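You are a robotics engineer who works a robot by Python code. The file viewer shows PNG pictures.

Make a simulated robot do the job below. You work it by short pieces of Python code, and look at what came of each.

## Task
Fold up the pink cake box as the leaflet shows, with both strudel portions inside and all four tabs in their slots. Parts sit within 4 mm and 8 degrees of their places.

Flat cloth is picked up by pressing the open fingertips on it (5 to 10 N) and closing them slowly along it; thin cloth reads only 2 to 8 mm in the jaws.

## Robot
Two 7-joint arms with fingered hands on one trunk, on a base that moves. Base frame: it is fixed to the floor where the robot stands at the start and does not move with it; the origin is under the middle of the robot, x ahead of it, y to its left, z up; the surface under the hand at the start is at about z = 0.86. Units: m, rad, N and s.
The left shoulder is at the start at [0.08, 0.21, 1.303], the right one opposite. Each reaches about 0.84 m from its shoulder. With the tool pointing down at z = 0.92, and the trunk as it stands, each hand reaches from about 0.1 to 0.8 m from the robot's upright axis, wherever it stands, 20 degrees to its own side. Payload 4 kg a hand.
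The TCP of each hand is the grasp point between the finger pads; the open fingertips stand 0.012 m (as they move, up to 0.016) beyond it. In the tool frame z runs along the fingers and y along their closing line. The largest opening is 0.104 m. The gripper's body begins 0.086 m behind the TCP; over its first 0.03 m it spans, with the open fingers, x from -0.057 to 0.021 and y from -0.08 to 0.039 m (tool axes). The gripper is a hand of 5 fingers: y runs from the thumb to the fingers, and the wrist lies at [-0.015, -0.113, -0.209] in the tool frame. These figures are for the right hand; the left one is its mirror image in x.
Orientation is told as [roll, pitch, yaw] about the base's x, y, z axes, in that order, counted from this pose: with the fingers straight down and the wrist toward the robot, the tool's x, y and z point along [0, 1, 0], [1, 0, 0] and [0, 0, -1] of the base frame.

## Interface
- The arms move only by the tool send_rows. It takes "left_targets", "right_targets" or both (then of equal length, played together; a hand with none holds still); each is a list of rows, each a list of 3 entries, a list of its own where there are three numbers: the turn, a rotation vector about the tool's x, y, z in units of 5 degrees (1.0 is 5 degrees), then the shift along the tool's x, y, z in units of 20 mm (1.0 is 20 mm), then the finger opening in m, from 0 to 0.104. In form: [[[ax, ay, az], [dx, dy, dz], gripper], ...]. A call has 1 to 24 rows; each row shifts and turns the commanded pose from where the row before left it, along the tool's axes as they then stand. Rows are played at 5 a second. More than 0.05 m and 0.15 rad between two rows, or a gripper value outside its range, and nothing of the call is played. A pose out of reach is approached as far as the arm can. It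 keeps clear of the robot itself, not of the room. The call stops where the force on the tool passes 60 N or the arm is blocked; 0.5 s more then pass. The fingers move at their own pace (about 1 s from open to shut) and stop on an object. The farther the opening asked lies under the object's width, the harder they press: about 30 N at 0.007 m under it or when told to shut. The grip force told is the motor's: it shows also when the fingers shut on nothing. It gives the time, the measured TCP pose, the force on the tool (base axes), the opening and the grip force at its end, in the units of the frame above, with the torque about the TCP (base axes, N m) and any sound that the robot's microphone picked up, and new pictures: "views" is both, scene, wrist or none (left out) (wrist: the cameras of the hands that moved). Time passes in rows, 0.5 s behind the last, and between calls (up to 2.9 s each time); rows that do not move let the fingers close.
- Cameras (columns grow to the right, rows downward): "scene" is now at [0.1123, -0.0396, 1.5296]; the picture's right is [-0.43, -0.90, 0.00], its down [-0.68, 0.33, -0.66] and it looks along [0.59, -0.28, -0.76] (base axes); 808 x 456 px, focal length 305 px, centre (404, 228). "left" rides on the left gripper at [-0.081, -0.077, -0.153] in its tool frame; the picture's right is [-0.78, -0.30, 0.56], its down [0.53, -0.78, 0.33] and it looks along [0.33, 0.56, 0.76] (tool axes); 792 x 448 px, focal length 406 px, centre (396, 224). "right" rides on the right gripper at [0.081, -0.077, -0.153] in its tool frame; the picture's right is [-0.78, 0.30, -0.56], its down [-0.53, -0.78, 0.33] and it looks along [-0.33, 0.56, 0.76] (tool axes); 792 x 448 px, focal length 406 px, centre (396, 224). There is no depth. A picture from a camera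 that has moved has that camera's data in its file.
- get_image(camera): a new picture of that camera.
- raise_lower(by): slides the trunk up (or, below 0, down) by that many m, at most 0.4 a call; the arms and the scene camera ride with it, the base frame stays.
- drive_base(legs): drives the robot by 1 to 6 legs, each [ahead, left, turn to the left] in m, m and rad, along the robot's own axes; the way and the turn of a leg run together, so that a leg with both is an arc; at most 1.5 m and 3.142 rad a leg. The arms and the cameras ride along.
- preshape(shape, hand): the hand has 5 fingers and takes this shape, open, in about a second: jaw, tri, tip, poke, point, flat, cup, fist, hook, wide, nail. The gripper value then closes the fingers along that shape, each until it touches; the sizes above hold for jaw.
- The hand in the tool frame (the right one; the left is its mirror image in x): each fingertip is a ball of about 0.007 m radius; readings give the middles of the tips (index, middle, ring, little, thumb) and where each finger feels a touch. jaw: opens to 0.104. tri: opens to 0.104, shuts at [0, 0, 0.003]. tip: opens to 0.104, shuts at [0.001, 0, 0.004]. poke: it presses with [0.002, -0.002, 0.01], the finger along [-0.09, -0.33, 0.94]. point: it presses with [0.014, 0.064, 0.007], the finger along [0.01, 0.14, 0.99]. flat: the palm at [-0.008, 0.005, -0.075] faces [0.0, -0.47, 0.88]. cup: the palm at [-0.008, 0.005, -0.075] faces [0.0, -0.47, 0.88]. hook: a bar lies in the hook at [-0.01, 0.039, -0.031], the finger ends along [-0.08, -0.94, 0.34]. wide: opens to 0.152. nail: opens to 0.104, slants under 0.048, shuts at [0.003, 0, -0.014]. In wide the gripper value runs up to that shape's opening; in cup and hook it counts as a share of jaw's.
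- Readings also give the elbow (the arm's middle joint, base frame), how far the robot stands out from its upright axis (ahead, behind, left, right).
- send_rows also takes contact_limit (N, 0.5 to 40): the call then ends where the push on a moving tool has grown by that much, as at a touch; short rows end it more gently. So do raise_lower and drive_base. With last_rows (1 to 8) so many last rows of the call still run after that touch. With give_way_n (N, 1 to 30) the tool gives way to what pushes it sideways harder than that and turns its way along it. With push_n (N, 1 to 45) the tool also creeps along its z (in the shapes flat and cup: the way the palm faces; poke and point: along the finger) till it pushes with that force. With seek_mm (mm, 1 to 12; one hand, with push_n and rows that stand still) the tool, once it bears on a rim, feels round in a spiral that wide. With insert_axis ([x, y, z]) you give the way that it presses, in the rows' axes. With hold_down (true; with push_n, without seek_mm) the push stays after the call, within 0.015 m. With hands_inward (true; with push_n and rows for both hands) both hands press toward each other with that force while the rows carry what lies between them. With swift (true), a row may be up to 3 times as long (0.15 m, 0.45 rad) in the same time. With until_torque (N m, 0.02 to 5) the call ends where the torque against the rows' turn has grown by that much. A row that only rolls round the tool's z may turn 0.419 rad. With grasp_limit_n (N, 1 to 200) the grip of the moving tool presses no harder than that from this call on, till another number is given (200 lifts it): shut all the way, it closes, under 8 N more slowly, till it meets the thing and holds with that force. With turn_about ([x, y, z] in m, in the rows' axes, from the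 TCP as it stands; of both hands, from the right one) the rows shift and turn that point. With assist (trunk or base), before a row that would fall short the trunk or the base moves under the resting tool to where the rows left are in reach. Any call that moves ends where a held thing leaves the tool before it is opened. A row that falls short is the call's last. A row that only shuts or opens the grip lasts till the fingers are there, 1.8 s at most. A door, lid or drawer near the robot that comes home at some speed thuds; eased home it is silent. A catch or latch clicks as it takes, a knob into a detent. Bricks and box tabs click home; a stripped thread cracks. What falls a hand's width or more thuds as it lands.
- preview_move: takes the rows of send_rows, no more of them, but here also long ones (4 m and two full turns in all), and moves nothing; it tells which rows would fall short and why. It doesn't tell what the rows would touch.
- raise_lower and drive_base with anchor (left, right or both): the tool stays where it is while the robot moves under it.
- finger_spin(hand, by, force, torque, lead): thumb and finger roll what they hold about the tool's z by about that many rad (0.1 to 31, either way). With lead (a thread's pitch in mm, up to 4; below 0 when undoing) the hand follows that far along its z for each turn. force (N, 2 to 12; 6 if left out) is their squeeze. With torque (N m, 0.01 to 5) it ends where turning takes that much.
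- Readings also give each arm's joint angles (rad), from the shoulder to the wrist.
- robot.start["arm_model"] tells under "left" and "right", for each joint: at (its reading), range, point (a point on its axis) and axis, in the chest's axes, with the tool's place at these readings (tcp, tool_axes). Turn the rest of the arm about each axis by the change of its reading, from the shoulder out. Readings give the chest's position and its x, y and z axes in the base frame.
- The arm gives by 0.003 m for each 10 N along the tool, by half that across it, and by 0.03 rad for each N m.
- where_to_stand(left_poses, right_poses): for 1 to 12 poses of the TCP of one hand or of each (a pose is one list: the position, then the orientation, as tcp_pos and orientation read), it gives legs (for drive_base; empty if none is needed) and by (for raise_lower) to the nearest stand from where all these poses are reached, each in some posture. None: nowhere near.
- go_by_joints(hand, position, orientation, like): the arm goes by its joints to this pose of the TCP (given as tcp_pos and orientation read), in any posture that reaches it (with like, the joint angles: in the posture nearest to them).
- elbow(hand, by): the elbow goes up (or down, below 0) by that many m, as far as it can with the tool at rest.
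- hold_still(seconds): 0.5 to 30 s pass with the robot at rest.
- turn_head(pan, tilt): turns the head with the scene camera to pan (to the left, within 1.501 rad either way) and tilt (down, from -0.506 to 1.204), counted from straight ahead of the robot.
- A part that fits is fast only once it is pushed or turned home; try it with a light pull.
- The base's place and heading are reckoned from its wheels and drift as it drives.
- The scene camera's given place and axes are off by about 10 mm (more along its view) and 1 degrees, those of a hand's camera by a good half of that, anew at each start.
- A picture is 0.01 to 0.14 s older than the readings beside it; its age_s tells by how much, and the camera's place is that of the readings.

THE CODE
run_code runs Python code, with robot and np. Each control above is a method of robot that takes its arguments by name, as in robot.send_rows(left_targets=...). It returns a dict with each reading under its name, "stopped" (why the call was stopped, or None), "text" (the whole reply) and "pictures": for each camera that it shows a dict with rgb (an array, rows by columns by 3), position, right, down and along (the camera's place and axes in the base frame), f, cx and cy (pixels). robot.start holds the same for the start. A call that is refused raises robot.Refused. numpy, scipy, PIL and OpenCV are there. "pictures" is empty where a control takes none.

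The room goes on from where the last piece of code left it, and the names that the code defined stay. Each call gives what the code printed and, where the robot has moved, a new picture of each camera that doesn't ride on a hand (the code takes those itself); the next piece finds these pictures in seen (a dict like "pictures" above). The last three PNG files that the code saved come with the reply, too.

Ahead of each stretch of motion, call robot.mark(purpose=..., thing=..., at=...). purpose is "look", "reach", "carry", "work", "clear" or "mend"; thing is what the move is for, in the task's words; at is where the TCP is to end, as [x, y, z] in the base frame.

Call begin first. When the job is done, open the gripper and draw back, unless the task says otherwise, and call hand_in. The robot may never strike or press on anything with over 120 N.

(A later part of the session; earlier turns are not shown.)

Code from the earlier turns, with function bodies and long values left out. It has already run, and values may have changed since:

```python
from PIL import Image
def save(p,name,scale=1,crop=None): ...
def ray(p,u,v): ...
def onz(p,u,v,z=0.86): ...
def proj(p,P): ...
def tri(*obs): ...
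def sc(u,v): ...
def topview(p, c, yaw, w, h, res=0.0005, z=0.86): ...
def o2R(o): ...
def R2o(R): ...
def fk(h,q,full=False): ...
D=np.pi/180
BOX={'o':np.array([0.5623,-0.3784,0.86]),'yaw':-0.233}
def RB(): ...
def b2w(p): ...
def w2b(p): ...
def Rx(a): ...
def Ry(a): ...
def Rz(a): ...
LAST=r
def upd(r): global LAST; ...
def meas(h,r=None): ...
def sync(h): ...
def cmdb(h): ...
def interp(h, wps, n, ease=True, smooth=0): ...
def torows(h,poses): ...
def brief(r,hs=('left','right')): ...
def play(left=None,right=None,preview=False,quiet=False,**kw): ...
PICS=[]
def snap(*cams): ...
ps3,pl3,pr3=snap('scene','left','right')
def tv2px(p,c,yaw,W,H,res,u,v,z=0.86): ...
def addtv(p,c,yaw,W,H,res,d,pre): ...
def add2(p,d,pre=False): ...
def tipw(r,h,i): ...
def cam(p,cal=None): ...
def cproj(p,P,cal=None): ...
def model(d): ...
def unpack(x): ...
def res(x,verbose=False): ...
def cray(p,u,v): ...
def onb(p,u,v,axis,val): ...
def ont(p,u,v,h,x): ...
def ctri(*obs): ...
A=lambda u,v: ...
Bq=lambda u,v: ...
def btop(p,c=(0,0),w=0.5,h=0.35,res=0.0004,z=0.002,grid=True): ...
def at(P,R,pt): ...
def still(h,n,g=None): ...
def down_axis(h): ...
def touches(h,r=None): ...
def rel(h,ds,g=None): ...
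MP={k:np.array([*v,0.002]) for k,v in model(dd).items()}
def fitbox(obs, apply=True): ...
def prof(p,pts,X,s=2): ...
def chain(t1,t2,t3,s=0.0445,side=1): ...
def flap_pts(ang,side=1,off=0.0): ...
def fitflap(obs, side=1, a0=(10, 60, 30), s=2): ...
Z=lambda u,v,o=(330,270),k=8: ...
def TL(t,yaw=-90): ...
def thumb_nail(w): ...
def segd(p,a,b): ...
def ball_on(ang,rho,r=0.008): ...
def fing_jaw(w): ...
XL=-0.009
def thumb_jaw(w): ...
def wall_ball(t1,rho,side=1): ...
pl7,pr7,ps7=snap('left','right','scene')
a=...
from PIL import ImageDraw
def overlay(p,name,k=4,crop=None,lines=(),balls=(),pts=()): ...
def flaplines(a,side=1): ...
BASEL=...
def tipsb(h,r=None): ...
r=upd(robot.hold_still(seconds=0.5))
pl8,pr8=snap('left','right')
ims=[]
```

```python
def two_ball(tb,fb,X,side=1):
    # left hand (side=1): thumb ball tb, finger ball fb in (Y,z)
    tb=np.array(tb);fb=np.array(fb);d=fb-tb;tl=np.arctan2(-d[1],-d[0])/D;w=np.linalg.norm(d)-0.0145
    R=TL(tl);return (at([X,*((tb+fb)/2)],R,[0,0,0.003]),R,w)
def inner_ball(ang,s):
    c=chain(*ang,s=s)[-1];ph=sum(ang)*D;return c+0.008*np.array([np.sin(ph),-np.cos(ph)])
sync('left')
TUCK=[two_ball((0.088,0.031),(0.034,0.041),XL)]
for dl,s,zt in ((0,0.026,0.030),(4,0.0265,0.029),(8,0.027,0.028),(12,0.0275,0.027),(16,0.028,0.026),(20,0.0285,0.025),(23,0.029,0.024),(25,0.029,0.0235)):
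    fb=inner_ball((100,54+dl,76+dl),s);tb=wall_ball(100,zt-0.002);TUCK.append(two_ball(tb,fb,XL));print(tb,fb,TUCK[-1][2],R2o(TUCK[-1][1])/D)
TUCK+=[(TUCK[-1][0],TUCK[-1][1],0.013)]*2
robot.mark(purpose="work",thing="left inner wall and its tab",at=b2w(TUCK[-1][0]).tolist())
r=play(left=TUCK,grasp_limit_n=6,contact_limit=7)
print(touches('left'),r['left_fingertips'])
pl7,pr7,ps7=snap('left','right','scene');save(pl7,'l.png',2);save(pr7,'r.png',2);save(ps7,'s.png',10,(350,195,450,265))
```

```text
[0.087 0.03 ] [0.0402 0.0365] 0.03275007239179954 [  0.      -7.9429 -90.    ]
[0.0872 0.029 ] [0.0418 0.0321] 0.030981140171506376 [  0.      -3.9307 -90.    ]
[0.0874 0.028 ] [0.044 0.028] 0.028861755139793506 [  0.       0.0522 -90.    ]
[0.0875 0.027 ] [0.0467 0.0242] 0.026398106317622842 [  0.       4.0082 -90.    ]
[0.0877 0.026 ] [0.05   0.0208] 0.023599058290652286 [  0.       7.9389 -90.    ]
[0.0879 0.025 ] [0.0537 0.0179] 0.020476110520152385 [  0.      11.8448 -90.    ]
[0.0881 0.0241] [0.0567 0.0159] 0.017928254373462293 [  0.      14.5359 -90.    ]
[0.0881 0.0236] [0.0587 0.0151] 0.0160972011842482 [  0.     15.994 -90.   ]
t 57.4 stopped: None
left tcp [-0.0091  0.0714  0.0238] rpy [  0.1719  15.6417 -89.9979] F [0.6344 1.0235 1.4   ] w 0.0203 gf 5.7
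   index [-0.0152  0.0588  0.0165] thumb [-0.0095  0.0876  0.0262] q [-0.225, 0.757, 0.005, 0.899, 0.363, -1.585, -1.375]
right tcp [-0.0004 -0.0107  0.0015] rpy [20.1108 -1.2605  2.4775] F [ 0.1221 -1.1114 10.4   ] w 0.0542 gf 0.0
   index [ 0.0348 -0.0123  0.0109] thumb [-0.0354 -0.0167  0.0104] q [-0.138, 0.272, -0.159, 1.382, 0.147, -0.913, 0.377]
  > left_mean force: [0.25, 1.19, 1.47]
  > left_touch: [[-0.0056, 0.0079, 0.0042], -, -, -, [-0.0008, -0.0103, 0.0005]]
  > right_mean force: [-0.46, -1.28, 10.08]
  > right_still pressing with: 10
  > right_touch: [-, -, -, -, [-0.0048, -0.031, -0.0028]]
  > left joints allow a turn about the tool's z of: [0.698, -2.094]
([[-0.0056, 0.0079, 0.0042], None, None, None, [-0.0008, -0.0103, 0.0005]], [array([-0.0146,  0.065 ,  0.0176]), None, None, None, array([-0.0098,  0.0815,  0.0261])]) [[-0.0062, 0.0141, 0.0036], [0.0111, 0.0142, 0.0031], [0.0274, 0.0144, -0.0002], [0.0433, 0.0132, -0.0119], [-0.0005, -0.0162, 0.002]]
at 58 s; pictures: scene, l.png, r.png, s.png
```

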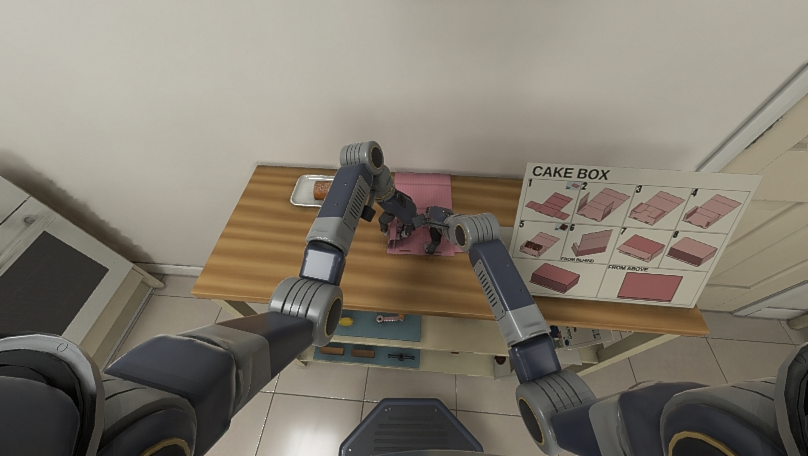

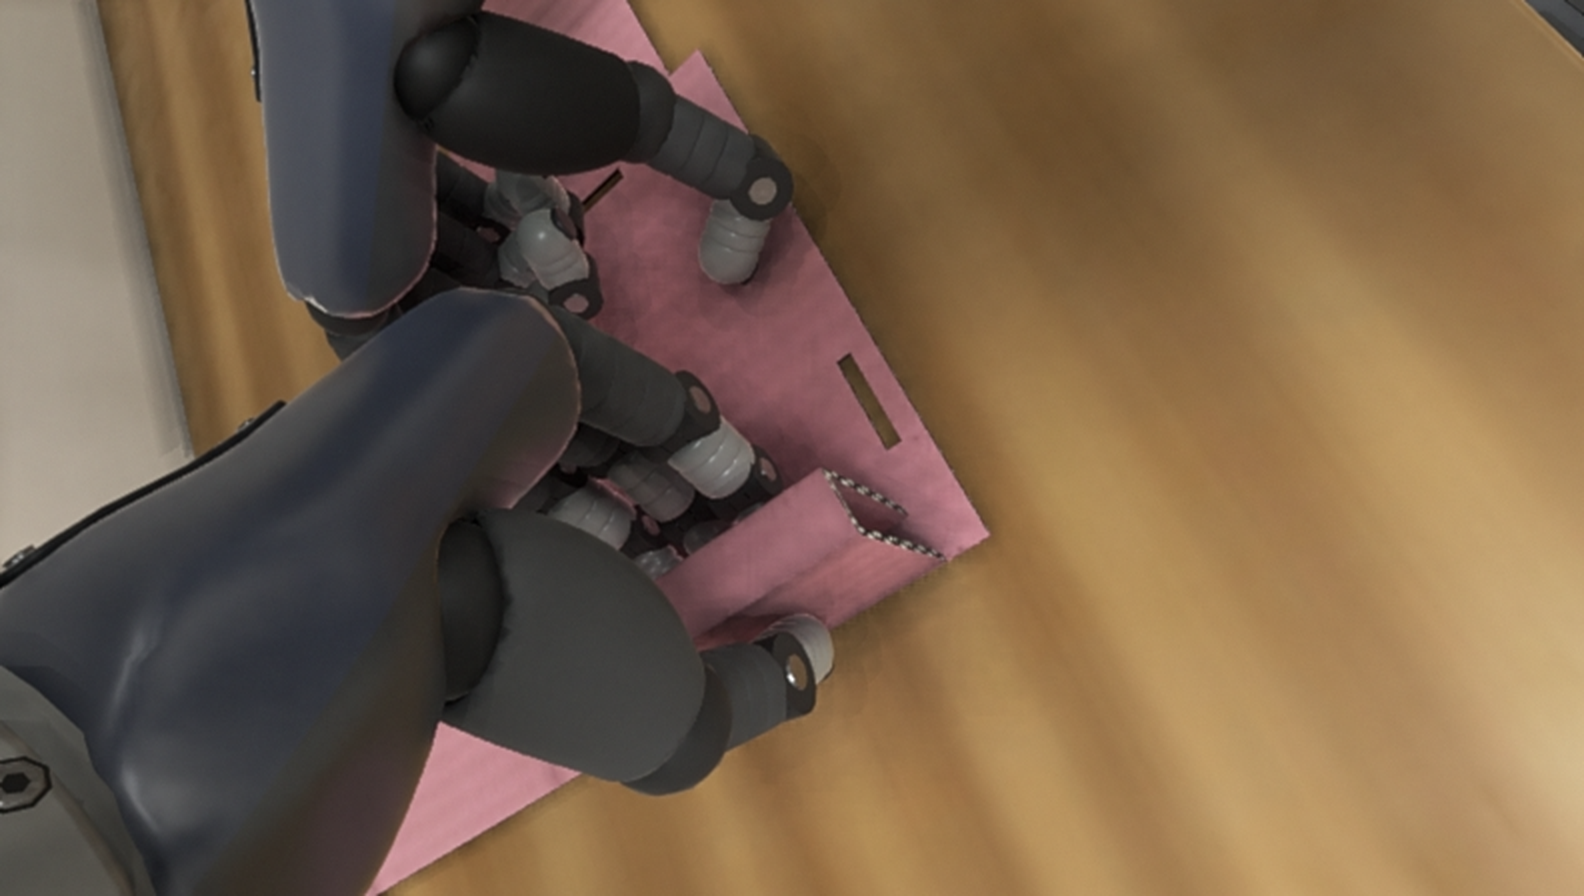

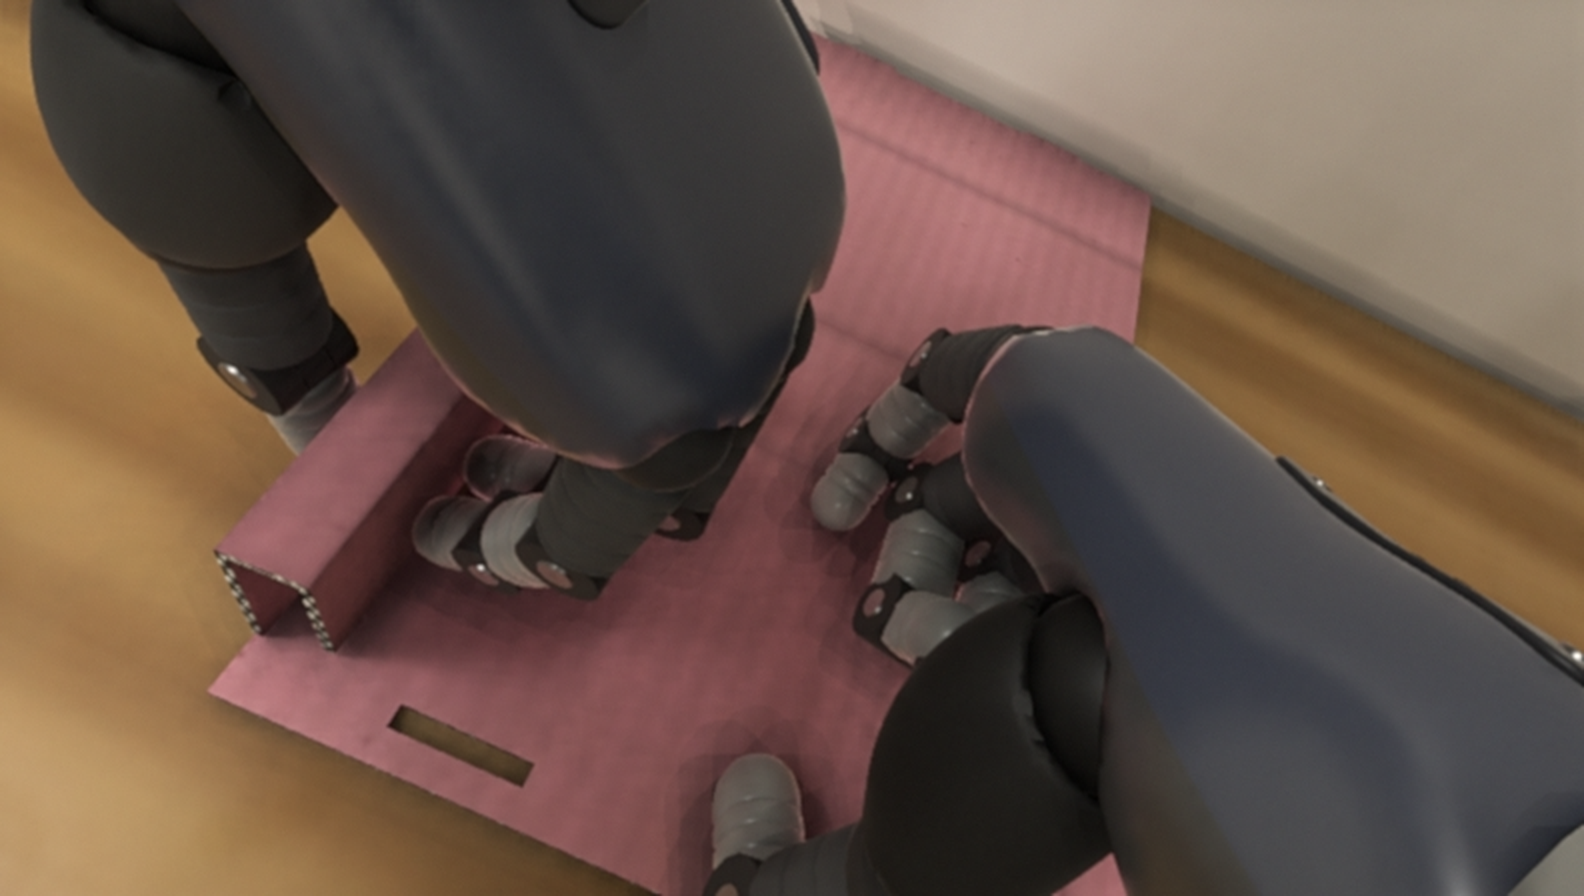

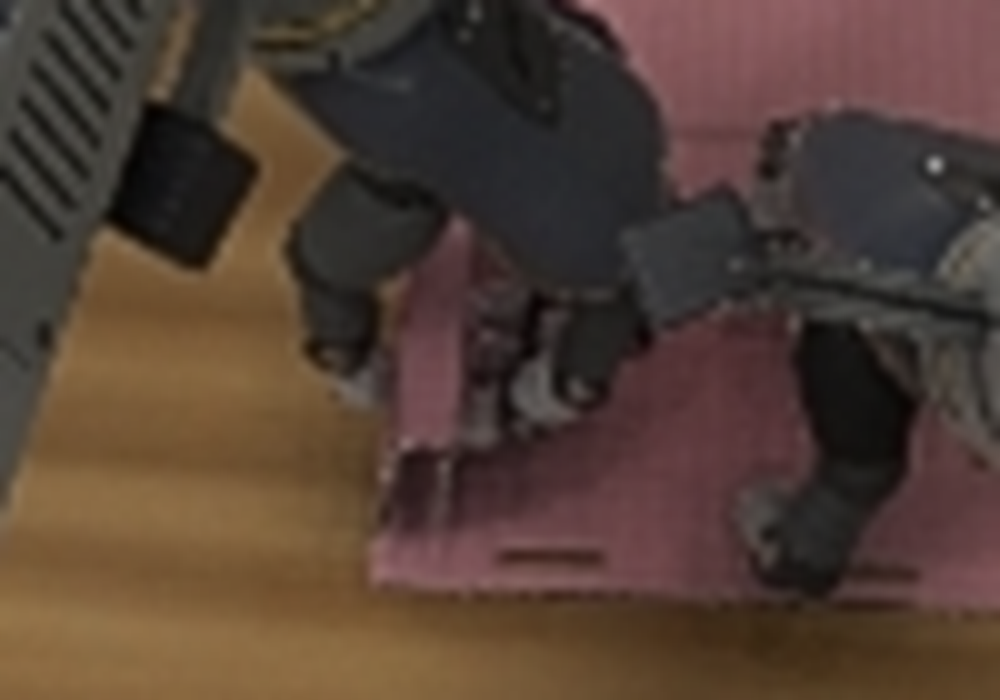

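```python
print(r['text'][-900:])
a=fitflap([(pl7,[('FL',989,537),('LRF',946,558),('SFL',869,401),('FR',699,50),('c2f',863,532),('c3f',827,472),('ef',905,514)]),(pr7,[('FL',208,691),('SFL',461,745),('LRF',259,634),('TR',1150,196),('c2f',219,554),('c3f',305,592),('ef',332,650)])],a0=(100,80,100))
overlay(pl7,'l.png',10,(390,210,510,310),flaplines(a)+BASEL)
overlay(pr7,'r.png',8,(80,230,240,370),flaplines(a)+BASEL)
```

```text
51, -0.022, -0.246]
right_wrist_force: [-0.2, -1.1, 10.4]
right_mean force: [-0.46, -1.28, 10.08]
right_still pressing with: 10
right_torque: [0.02, 0.33, 0.02]
right_width: 0.0542
right_gripper_force: 0.0
right_shape: nail
right_fingertips: [[0.0, 0.0353, -0.0092], [-0.0099, -0.0041, -0.0473], [-0.0249, -0.0066, -0.0548], [-0.0358, -0.0088, -0.0614], [-0.0009, -0.0351, -0.0106]]
right_touch: [-, -, -, -, [-0.0048, -0.031, -0.0028]]
right_joint angles: [-0.138, 0.272, -0.159, 1.382, 0.147, -0.913, 0.377]
right_elbow: [0.1106, -0.4876, 1.0066]
left joints allow a turn about the tool's z of: [0.698, -2.094]
trunk travel left (down, up): [-0.678, 0.162]
robot x, y, heading: [0.0217, -0.2542, -0.248]
stands out: [0.613, 0.27, 0.287, 0.283]
chest position: [0.0244, -0.2552, 1.3021]
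chest axes: [[0.97, -0.243, -0.0016], [0.243, 0.97, 0.0], [0.0015, -0.0004, 1.0]]
head pan, tilt: [0.002, 0.948]
angles [ 98.3  72.5 108.1] +- [0.3 1.6 1.5] cost 16.6 shifts [array([ 0.0008, -0.0004, -0.0002]), array([ 0.0014, -0.0002, -0.0016])]
[[0.084, 0.001], [0.0776, 0.045], [0.0631, 0.0474], [0.07, 0.0034]]
at 58 s; pictures: l.png, r.png
```

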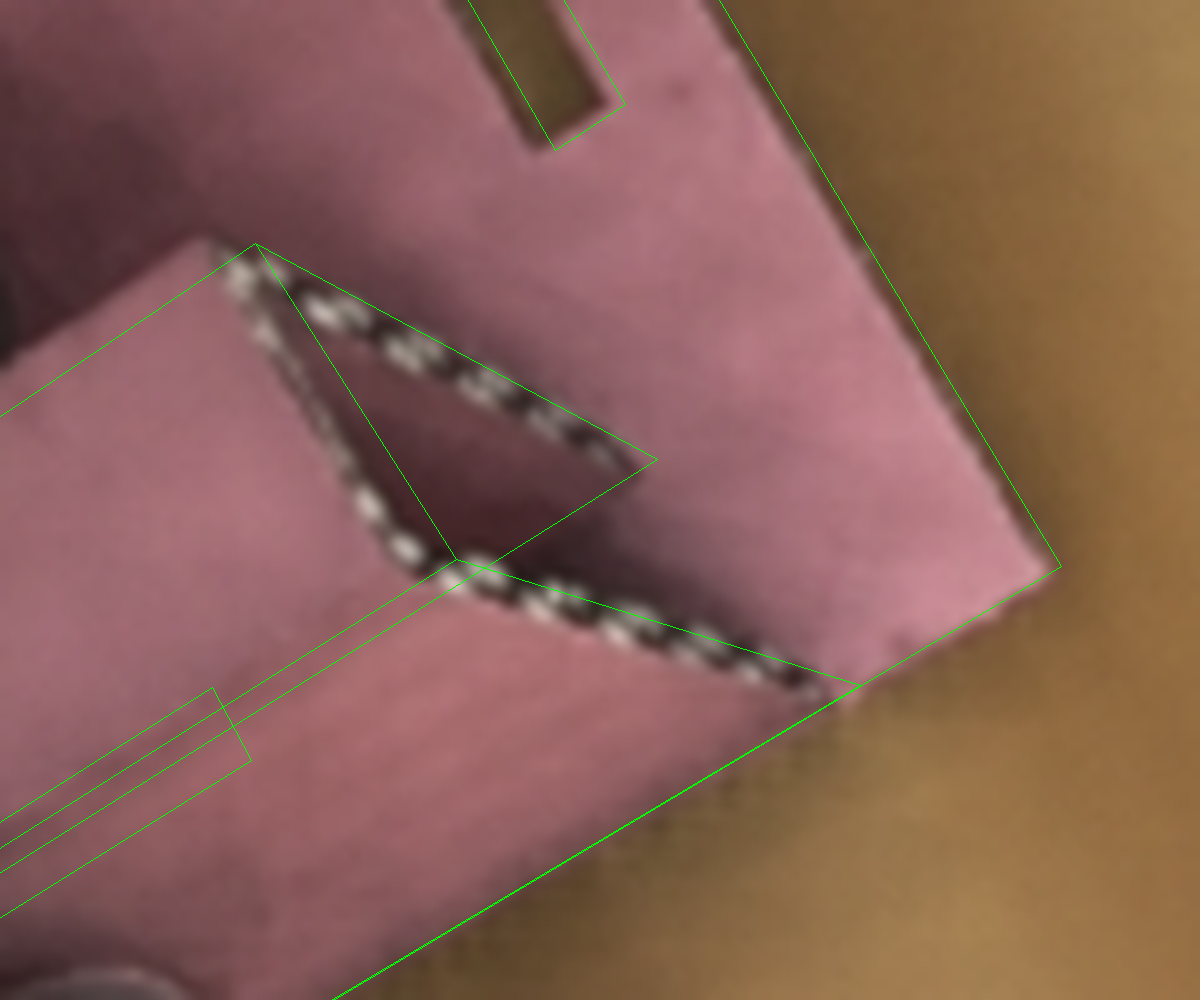

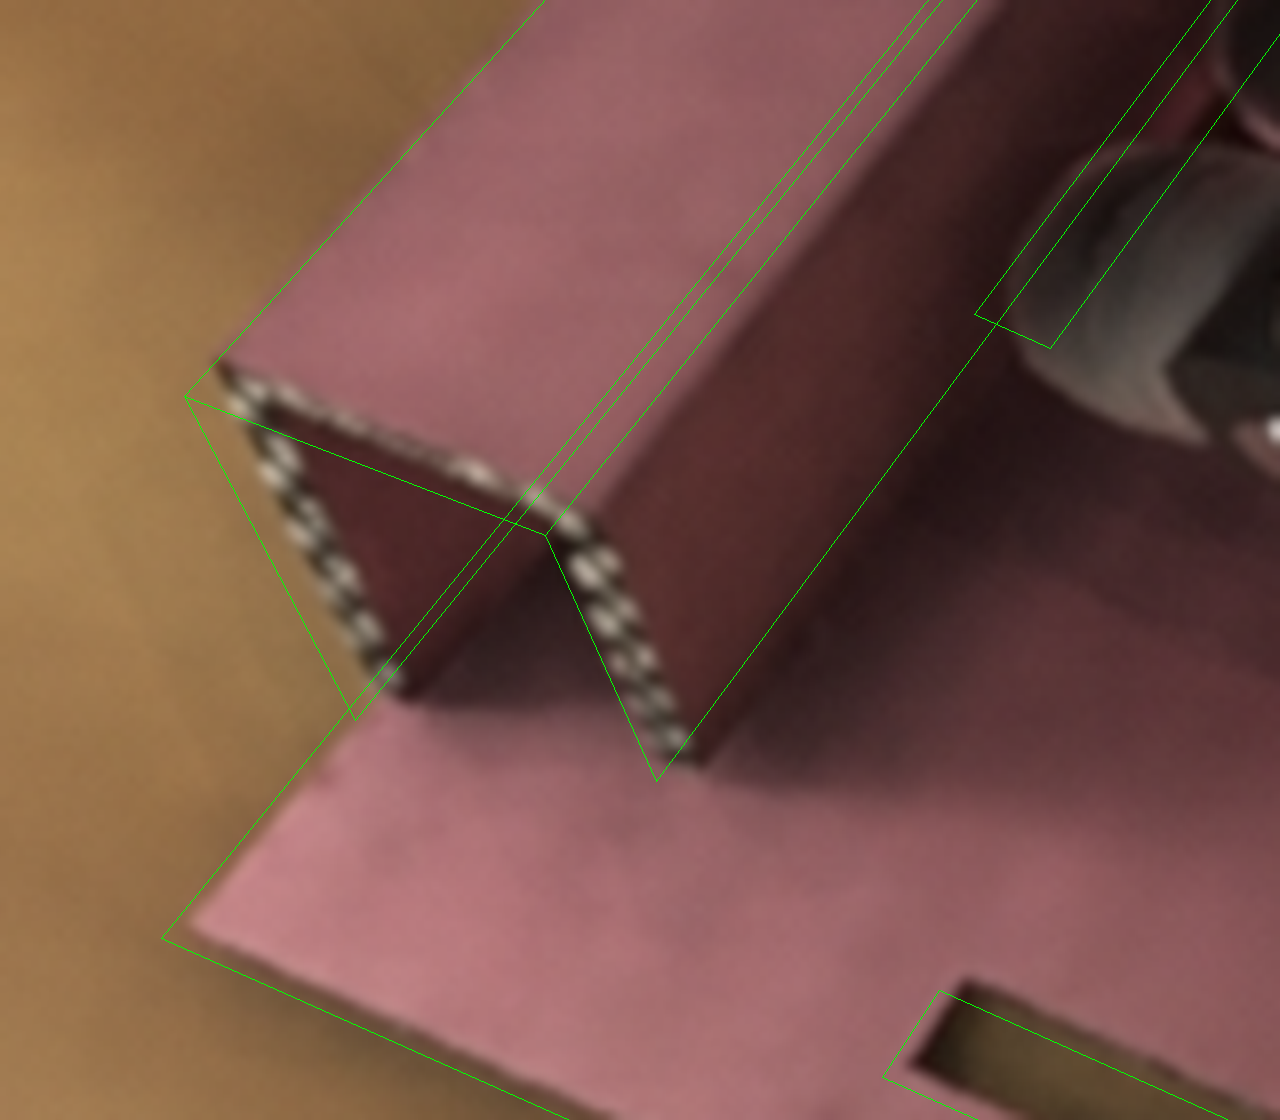

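```python
robot.mark(purpose="work",thing="left tab",at=b2w(cmdb('left')[0]+[0,0.002,-0.0035]).tolist())
r=play(left=rel('left',[[0,0.0003,-0.0012],[0,0.0005,-0.0012],[0,0.0012,-0.0011],[0,0,0],[0,0,0]]),contact_limit=12)
print(touches('left'),r['left_fingertips'])
pl7,pr7=snap('left','right');save(pl7,'l.png',10,(390,210,510,310));save(pr7,'r.png',8,(80,230,240,370))
```

```text
t 58.7 stopped: None
left tcp [-0.0082  0.0703  0.0212] rpy [  0.0573  15.5845 -90.1125] F [-0.5854 -0.4872  4.2   ] w 0.0162 gf 5.9
   index [-0.0139  0.06    0.0153] thumb [-0.0095  0.085   0.0237] q [-0.225, 0.759, 0.005, 0.888, 0.365, -1.576, -1.381]
right tcp [-0.0008 -0.0111  0.0014] rpy [20.1108 -1.2605  2.4775] F [-1.1525 -1.3863  9.4   ] w 0.0543 gf 0.1
   index [ 0.0344 -0.0128  0.0108] thumb [-0.035  -0.0172  0.0103] q [-0.138, 0.272, -0.159, 1.381, 0.147, -0.913, 0.377]
  > left_mean force: [-1.36, 0.07, 4.22]
  > left_touch: [[-0.0058, 0.0077, 0.0034], [0.0108, 0.0063, 0.0035], -, [0.0424, 0.0057, -0.012], [-0.0011, -0.0091, 0.0016]]
  > right_mean force: [-0.74, -1.09, 9.37]
  > right_still pressing with: 10
  > right_touch: [-, -, -, -, [-0.0045, -0.0307, -0.0023]]
  > left joints allow a turn about the tool's z of: [0.698, -2.094]
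([[-0.0058, 0.0077, 0.0034], [0.0108, 0.0063, 0.0035], None, [0.0424, 0.0057, -0.012], [-0.0011, -0.0091, 0.0016]], [array([-0.014 ,  0.0639,  0.0159]), array([0.0026, 0.0652, 0.0161]), None, array([0.0342, 0.0615, 0.0313]), array([-0.0093,  0.0795,  0.0221])]) [[-0.0057, 0.0116, 0.0029], [0.0114, 0.013, 0.0044], [0.0274, 0.0144, -0.0002], [0.042, 0.012, -0.0109], [-0.0013, -0.0148, 0.0015]]
at 59 s; pictures: scene, l.png, r.png
```

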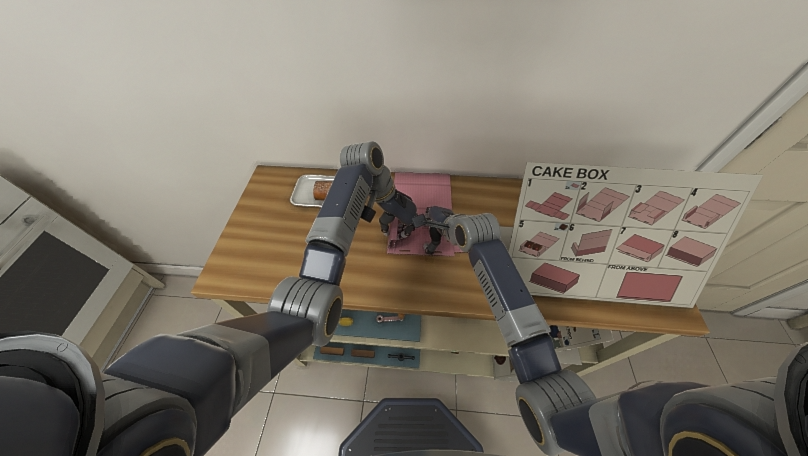

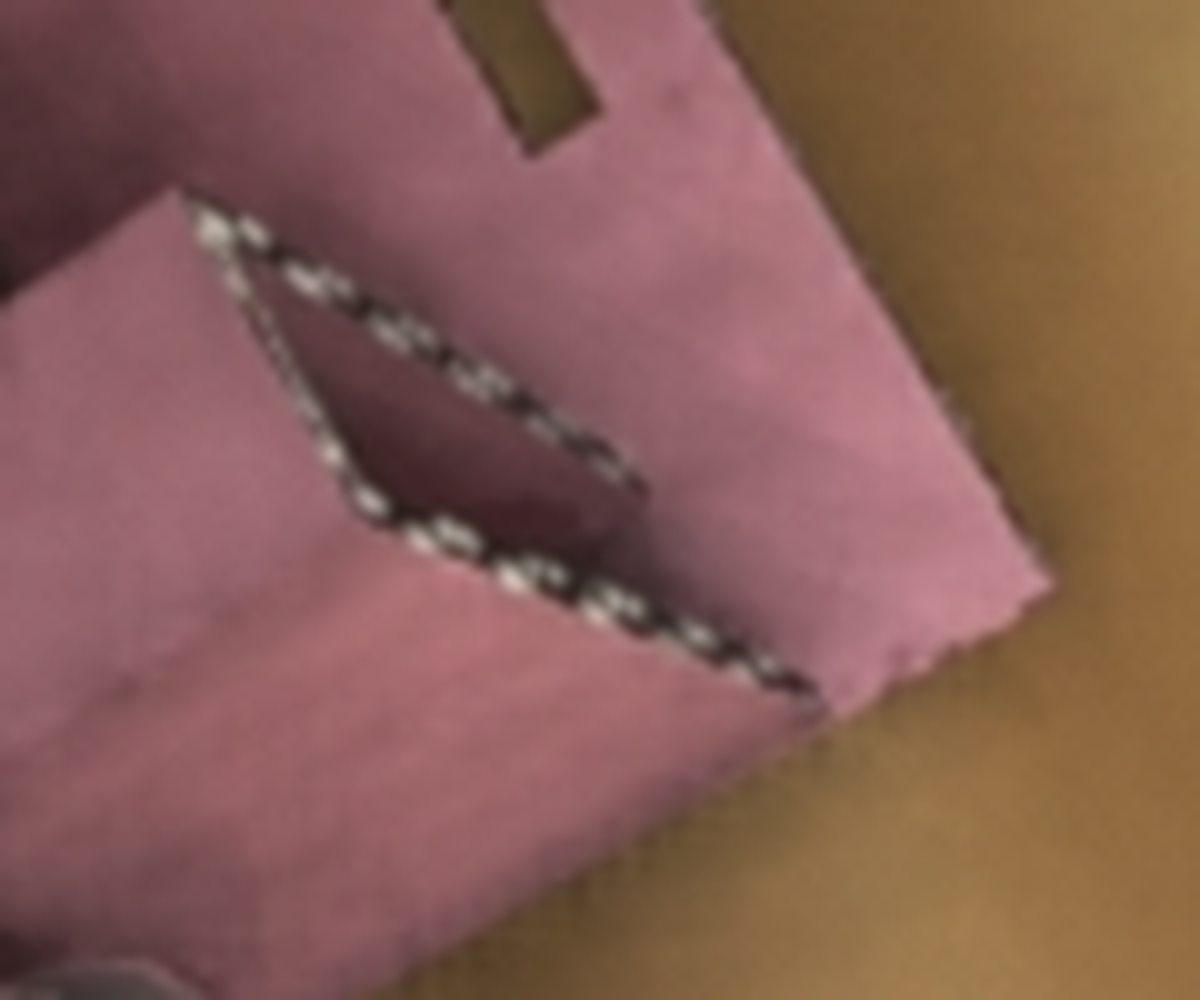

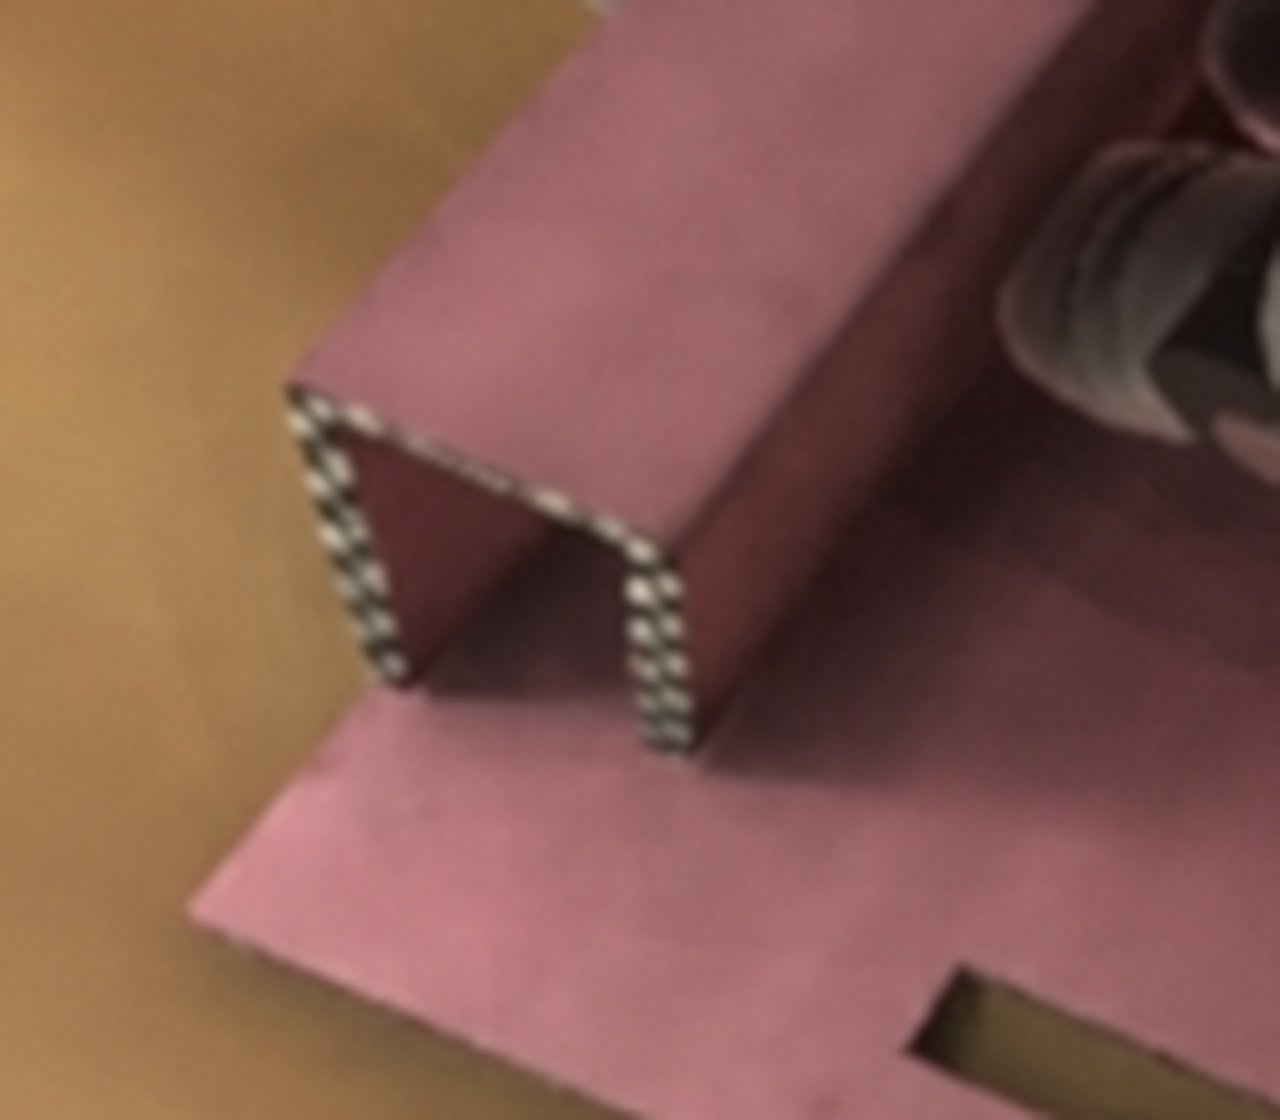

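```python
ZL=lambda u,v:Z(u,v,(390,210),10);ZR=lambda u,v:Z(u,v,(80,230),8)
a=fitflap([(pl7,[('FL',*ZL(1052,580)),('LRF',*ZL(830,705)),('c2f',*ZL(365,505)),('c3f',*ZL(205,220)),('ef',*ZL(640,490))]),(pr7,[('FL',*ZR(188,908)),('SFL',461,743),('LRF',*ZR(410,690)),('TR',1150,196),('c2f',*ZR(305,410)),('c3f',*ZR(650,560)),('ef',*ZR(670,750))])],a0=(100,80,100))
print(cmdb('left')[0],meas('left')[0]);print([k for k in r.keys()])
```

```text
angles [101.6  72.7 109.5] +- [0.3 1.8 1.7] cost 32.5 shifts [array([ 0.001 , -0.001 ,  0.0007]), array([ 0.0013, -0.0003, -0.0023])]
[[0.084, 0.001], [0.0751, 0.0446], [0.0604, 0.0461], [0.071, 0.0028]]
[-0.009   0.0746  0.0187] [-0.0082  0.0703  0.0212]
['stopped', 'text', 'clock', 'left_tcp_pos', 'left_orientation', 'left_wrist_force', 'left_mean force', 'left_torque', 'left_width', 'left_gripper_force', 'left_shape', 'left_fingertips', 'left_touch', 'left_joint angles', 'left_elbow', 'right_tcp_pos', 'right_orientation', 'right_wrist_force', 'right_mean force', 'right_still pressing with', 'right_torque', 'right_width', 'right_gripper_force', 'right_shape', 'right_fingertips', 'right_touch', 'right_joint angles', 'right_elbow', "left joints allow a turn about the tool's z of", 'trunk travel left (down, up)', 'robot x, y, heading', 'stands out', 'chest position', 'chest axes', 'head pan, tilt', 'pictures']
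at 59 s; pictures: none, as the robot has not moved
```

```python
robot.mark(purpose="work",thing="left tab",at=b2w(meas('left')[0]+[0,0.005,0]).tolist())
r=play(left=rel('left',[[0,0.0015,0],[0,0.0015,0],[0,0.0015,0],[0,0,0],[0,0,0]]),contact_limit=12)
print(touches('left'),r['left_fingertips'])
pl7,pr7=snap('left','right');save(pl7,'l.png',10,(390,210,510,310));save(pr7,'r.png',8,(80,230,240,370))
```

```text
t 59.9 stopped: None
left tcp [-0.0081  0.0749  0.0208] rpy [  0.2865  15.4126 -90.1125] F [-0.1313 -3.0648  4.4   ] w 0.0152 gf 6.1
   index [-0.0139  0.0631  0.0144] thumb [-0.0093  0.0895  0.0233] q [-0.216, 0.754, 0.005, 0.899, 0.367, -1.581, -1.389]
right tcp [-0.0005 -0.0112  0.0014] rpy [20.1108 -1.2032  2.4202] F [-0.259  -0.1814 10.    ] w 0.0543 gf 0.1
   index [ 0.0347 -0.0128  0.0108] thumb [-0.0348 -0.0172  0.0104] q [-0.138, 0.272, -0.159, 1.381, 0.147, -0.913, 0.379]
  > left_mean force: [-1.26, -2.76, 5.23]
  > left_touch: [[-0.006, 0.0083, 0.0042], [0.0107, 0.0077, 0.0048], -, -, [-0.0022, -0.0084, 0.0005]]
  > right_mean force: [-0.16, -0.75, 9.1]
  > right_still pressing with: 10
  > right_touch: [-, -, -, -, [-0.004, -0.0307, -0.0022]]
  > left joints allow a turn about the tool's z of: [0.698, -2.094]
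([[-0.006, 0.0083, 0.0042], [0.0107, 0.0077, 0.0048], None, None, [-0.0022, -0.0084, 0.0005]], [array([-0.0141,  0.068 ,  0.0145]), array([0.0026, 0.0687, 0.0142]), None, None, array([-0.0103,  0.0831,  0.0225])]) [[-0.0058, 0.013, 0.003], [0.0114, 0.013, 0.0044], [0.0274, 0.0144, -0.0002], [0.0432, 0.012, -0.0119], [-0.0013, -0.0148, 0.0015]]
at 60 s; pictures: scene, l.png, r.png
```

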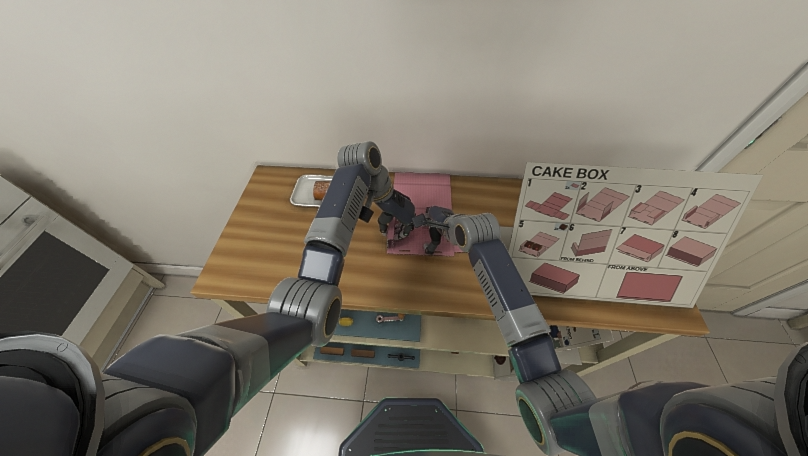

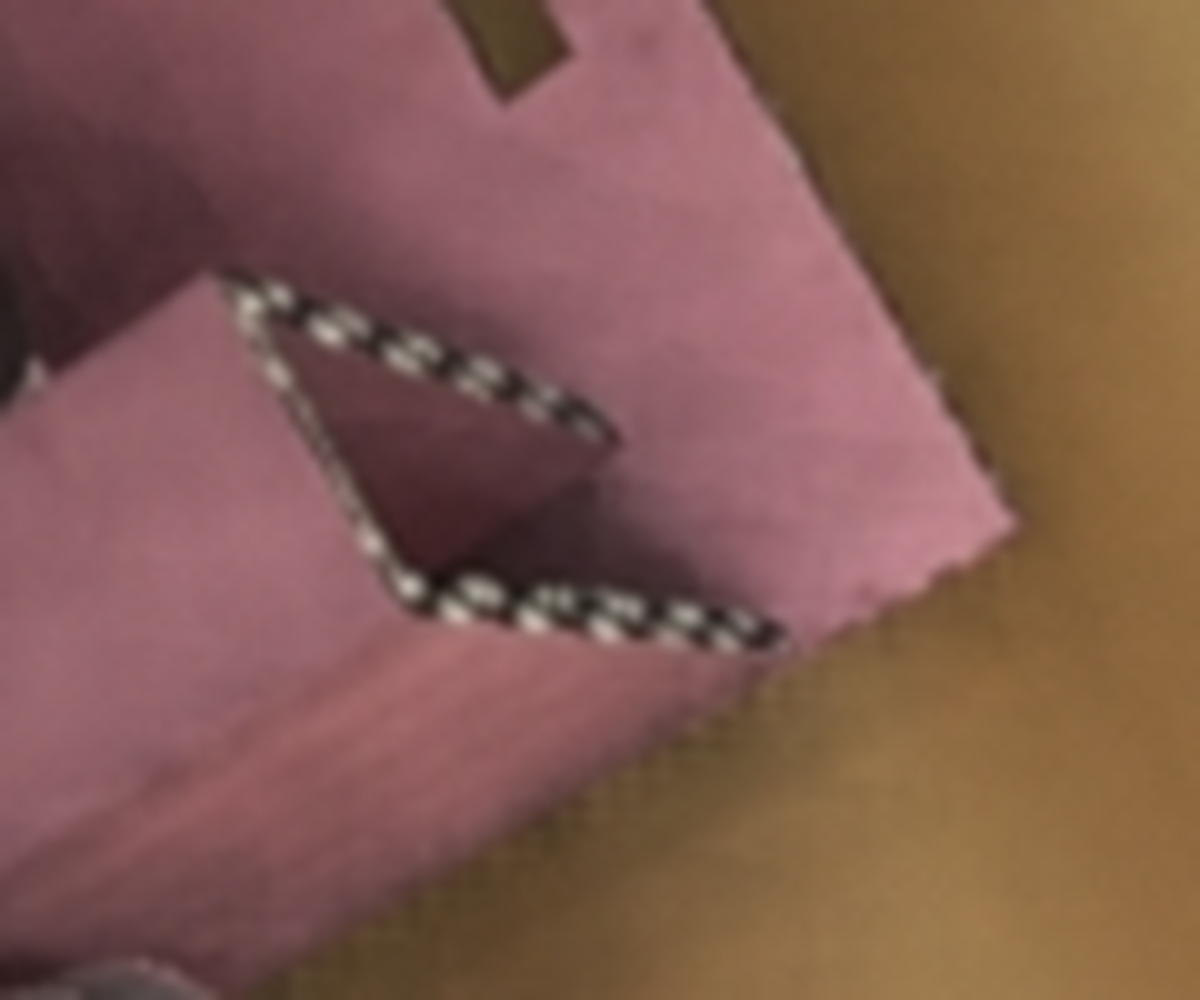

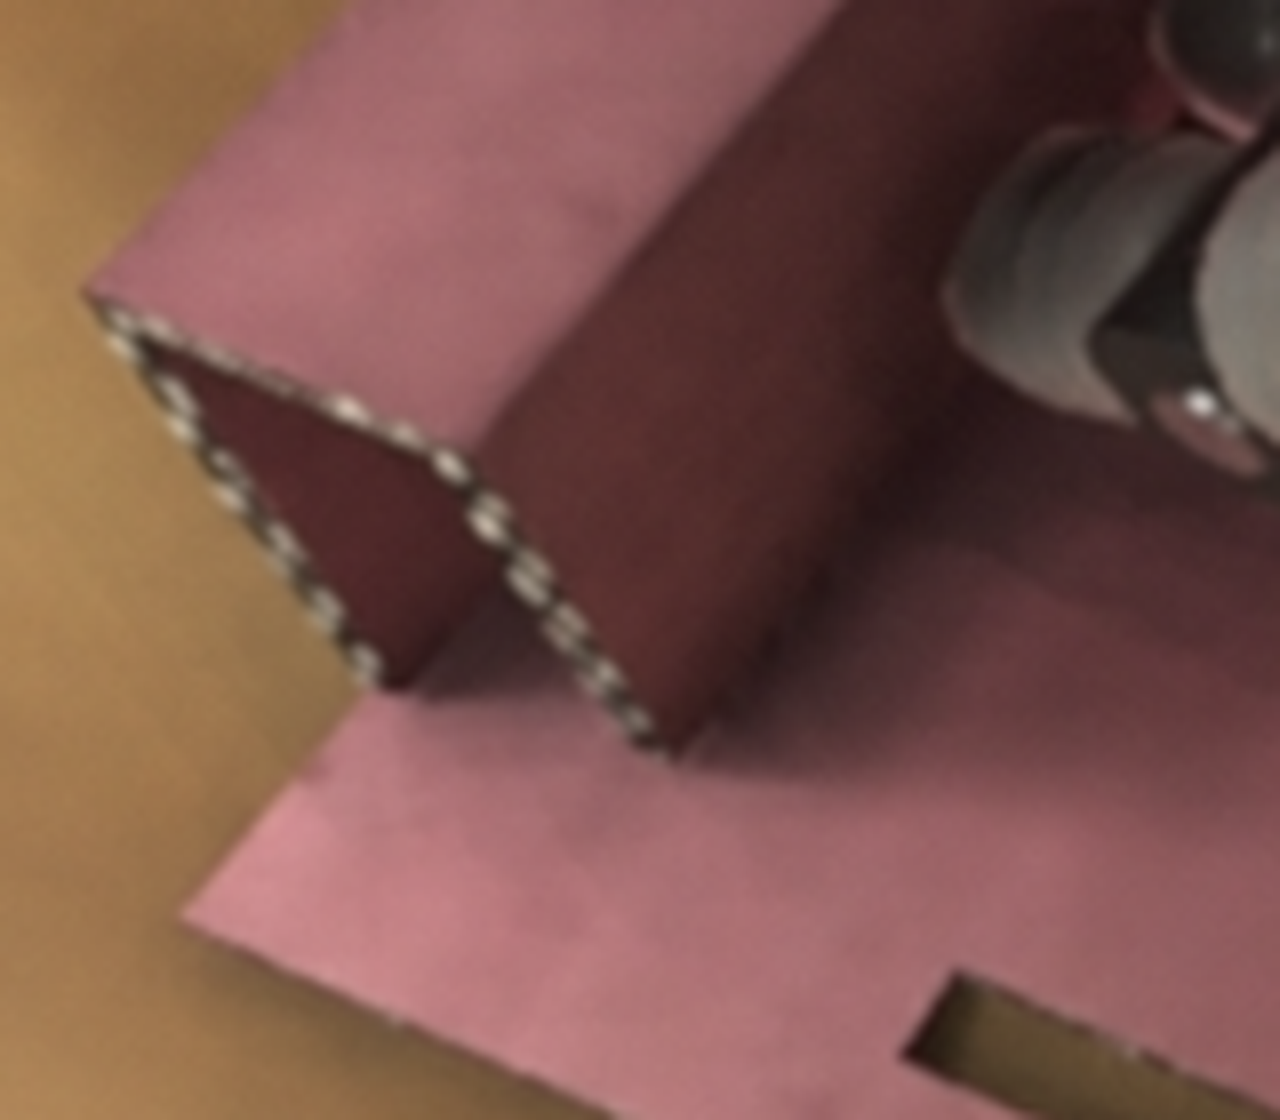

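```python
a=fitflap([(pl7,[('FL',*ZL(1017,520)),('LRF',*ZL(790,643)),('c2f',*ZL(410,595)),('c3f',*ZL(238,295)),('ef',*ZL(612,440))]),(pr7,[('FL',*ZR(180,912)),('SFL',460,744),('LRF',*ZR(395,690)),('TR',1150,196),('c2f',*ZR(105,310)),('c3f',*ZR(455,470)),('ef',*ZR(660,755))])],a0=(90,90,90))
for n,l,rr in (('FL',(1017,520),(180,912)),('c1',(790,643),(385,688)),('c2',(410,595),(105,310)),('c3',(238,295),(455,470)),('e',(612,440),(660,755))):
    print(n,ctri((pl7,*(np.array(ZL(*l))/2)),(pr7,*(np.array(ZR(*rr))/2))))
print(r['text'])
```

```text
angles [92.1 83.1 99.3] +- [0.3 1.7 1.6] cost 22.6 shifts [array([ 0.0014, -0.0005,  0.0007]), array([ 0.0012, -0.0004, -0.0014])]
[[0.084, 0.001], [0.0823, 0.0455], [0.0677, 0.0467], [0.0712, 0.0023]]
FL (array([-0.0536,  0.0839,  0.0019]), [0.0001, 0.0001])
c1 (array([-0.0414,  0.0832,  0.0016]), [0.0002, 0.0002])
c2 (array([-0.0416,  0.0809,  0.0462]), [0.0004, 0.0004])
c3 (array([-0.0416,  0.0672,  0.0464]), [0.0006, 0.0006])
e (array([-0.0392,  0.0705,  0.0025]), [0.0004, 0.0004])
clock: 59.9
left_tcp_pos: [0.5606, -0.3345, 0.8808]
left_orientation: [0.005, 0.269, -1.862]
left_wrist_force: [-1.0, -2.9, 4.4]
left_mean force: [-1.26, -2.76, 5.23]
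left_torque: [-0.06, 0.0, -0.01]
left_width: 0.0152
left_gripper_force: 6.1
left_shape: jaw
left_fingertips: [[-0.0058, 0.013, 0.003], [0.0114, 0.013, 0.0044], [0.0274, 0.0144, -0.0002], [0.0432, 0.012, -0.0119], [-0.0013, -0.0148, 0.0015]]
left_touch: [[-0.006, 0.0083, 0.0042], [0.0107, 0.0077, 0.0048], -, -, [-0.0022, -0.0084, 0.0005]]
left_joint angles: [-0.216, 0.754, 0.005, 0.899, 0.367, -1.581, -1.389]
left_elbow: [0.3231, -0.157, 1.0713]
right_tcp_pos: [0.5433, -0.4191, 0.8614]
right_orientation: [0.351, -0.021, -0.247]
right_wrist_force: [-0.3, -0.1, 10.0]
right_mean force: [-0.16, -0.75, 9.1]
right_still pressing with: 10
right_torque: [0.01, 0.28, 0.03]
right_width: 0.0543
right_gripper_force: 0.1
right_shape: nail
right_fingertips: [[0.0, 0.0353, -0.0092], [-0.0099, -0.0041, -0.0473], [-0.0249, -0.0066, -0.0548], [-0.0358, -0.0088, -0.0614], [-0.001, -0.0343, -0.0107]]
right_touch: [-, -, -, -, [-0.004, -0.0307, -0.0022]]
right_joint angles: [-0.138, 0.272, -0.159, 1.381, 0.147, -0.913, 0.379]
right_elbow: [0.1106, -0.4876, 1.0066]
left joints allow a turn about the tool's z of: [0.698, -2.094]
trunk travel left (down, up): [-0.678, 0.162]
robot x, y, heading: [0.0217, -0.2543, -0.248]
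stands out: [0.613, 0.27, 0.286, 0.284]
chest position: [0.0239, -0.2547, 1.3014]
chest axes: [[0.97, -0.2432, -0.0012], [0.2432, 0.97, 0.0007], [0.001, -0.001, 1.0]]
head pan, tilt: [0.002, 0.948]
at 60 s; pictures: none, as the robot has not moved
```

```python
B1={'o':BOX['o'].copy(),'yaw':BOX['yaw']}
print('tray',[onb(ps7,u,v,2,0.012).round(3) for u,v in ((291,203),(297,176))],[onb(ps3,u/2,v/2,2,0.012).round(3) for u,v in ((722,415),(729,357),(598,352))])
print('tray r',[onb(pr3,u/2,v/2,2,0.012).round(3) for u,v in ((502,70),(420,165),(280,212),(100,120))])
print('table front',[onb(ps7,u,v,2,0).round(3) for u,v in ((192,293),(709,333),(450,313))],'back',[onb(ps7,u,v,2,0).round(3) for u,v in ((257,164),(480,176.5))])
pz=[p for p in PICS if p['cam']=='left']
print('leaflet FL',onb(pz[-6],1078/2,153/2,2,0.0),onb(pz[-5],1024/2,68/2,2,0.0))
for i,p in enumerate(pz[-8:]): print(i-8,p['r']['clock'])
print('leaflet scene',[onb(ps7,u,v,2,z).round(3) for u,v,z in ((527.5,162.5,0.25),(762,175,0.25),(695,305.5,0))])
save(ps7,'s.png',3,(180,140,720,340))
```

```text
tray [array([0.09 , 0.366, 0.012]), array([0.196, 0.377, 0.012])] [array([0.083, 0.168, 0.012]), array([0.194, 0.173, 0.012]), array([0.196, 0.371, 0.012])]
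tray r [array([0.188, 0.174, 0.012]), array([0.125, 0.167, 0.012]), array([0.081, 0.188, 0.012]), array([0.083, 0.252, 0.012])]
table front [array([-0.182,  0.53 ,  0.   ]), array([-0.217, -0.613,  0.   ]), array([-0.2  , -0.068,  0.   ])] back [array([0.255, 0.524, 0.   ]), array([ 0.229, -0.173,  0.   ])]
leaflet FL [-0.1323 -0.0635  0.    ] [-0.1294 -0.079   0.    ]
-8 44.1
-7 46.4
-6 49.2
-5 52.6
-4 53.7
-3 57.4
-2 58.7
-1 59.9
leaflet scene [array([ 0.015, -0.198,  0.25 ]), array([-0.001, -0.625,  0.25 ]), array([-0.156, -0.614,  0.   ])]
at 60 s; pictures: s.png
```

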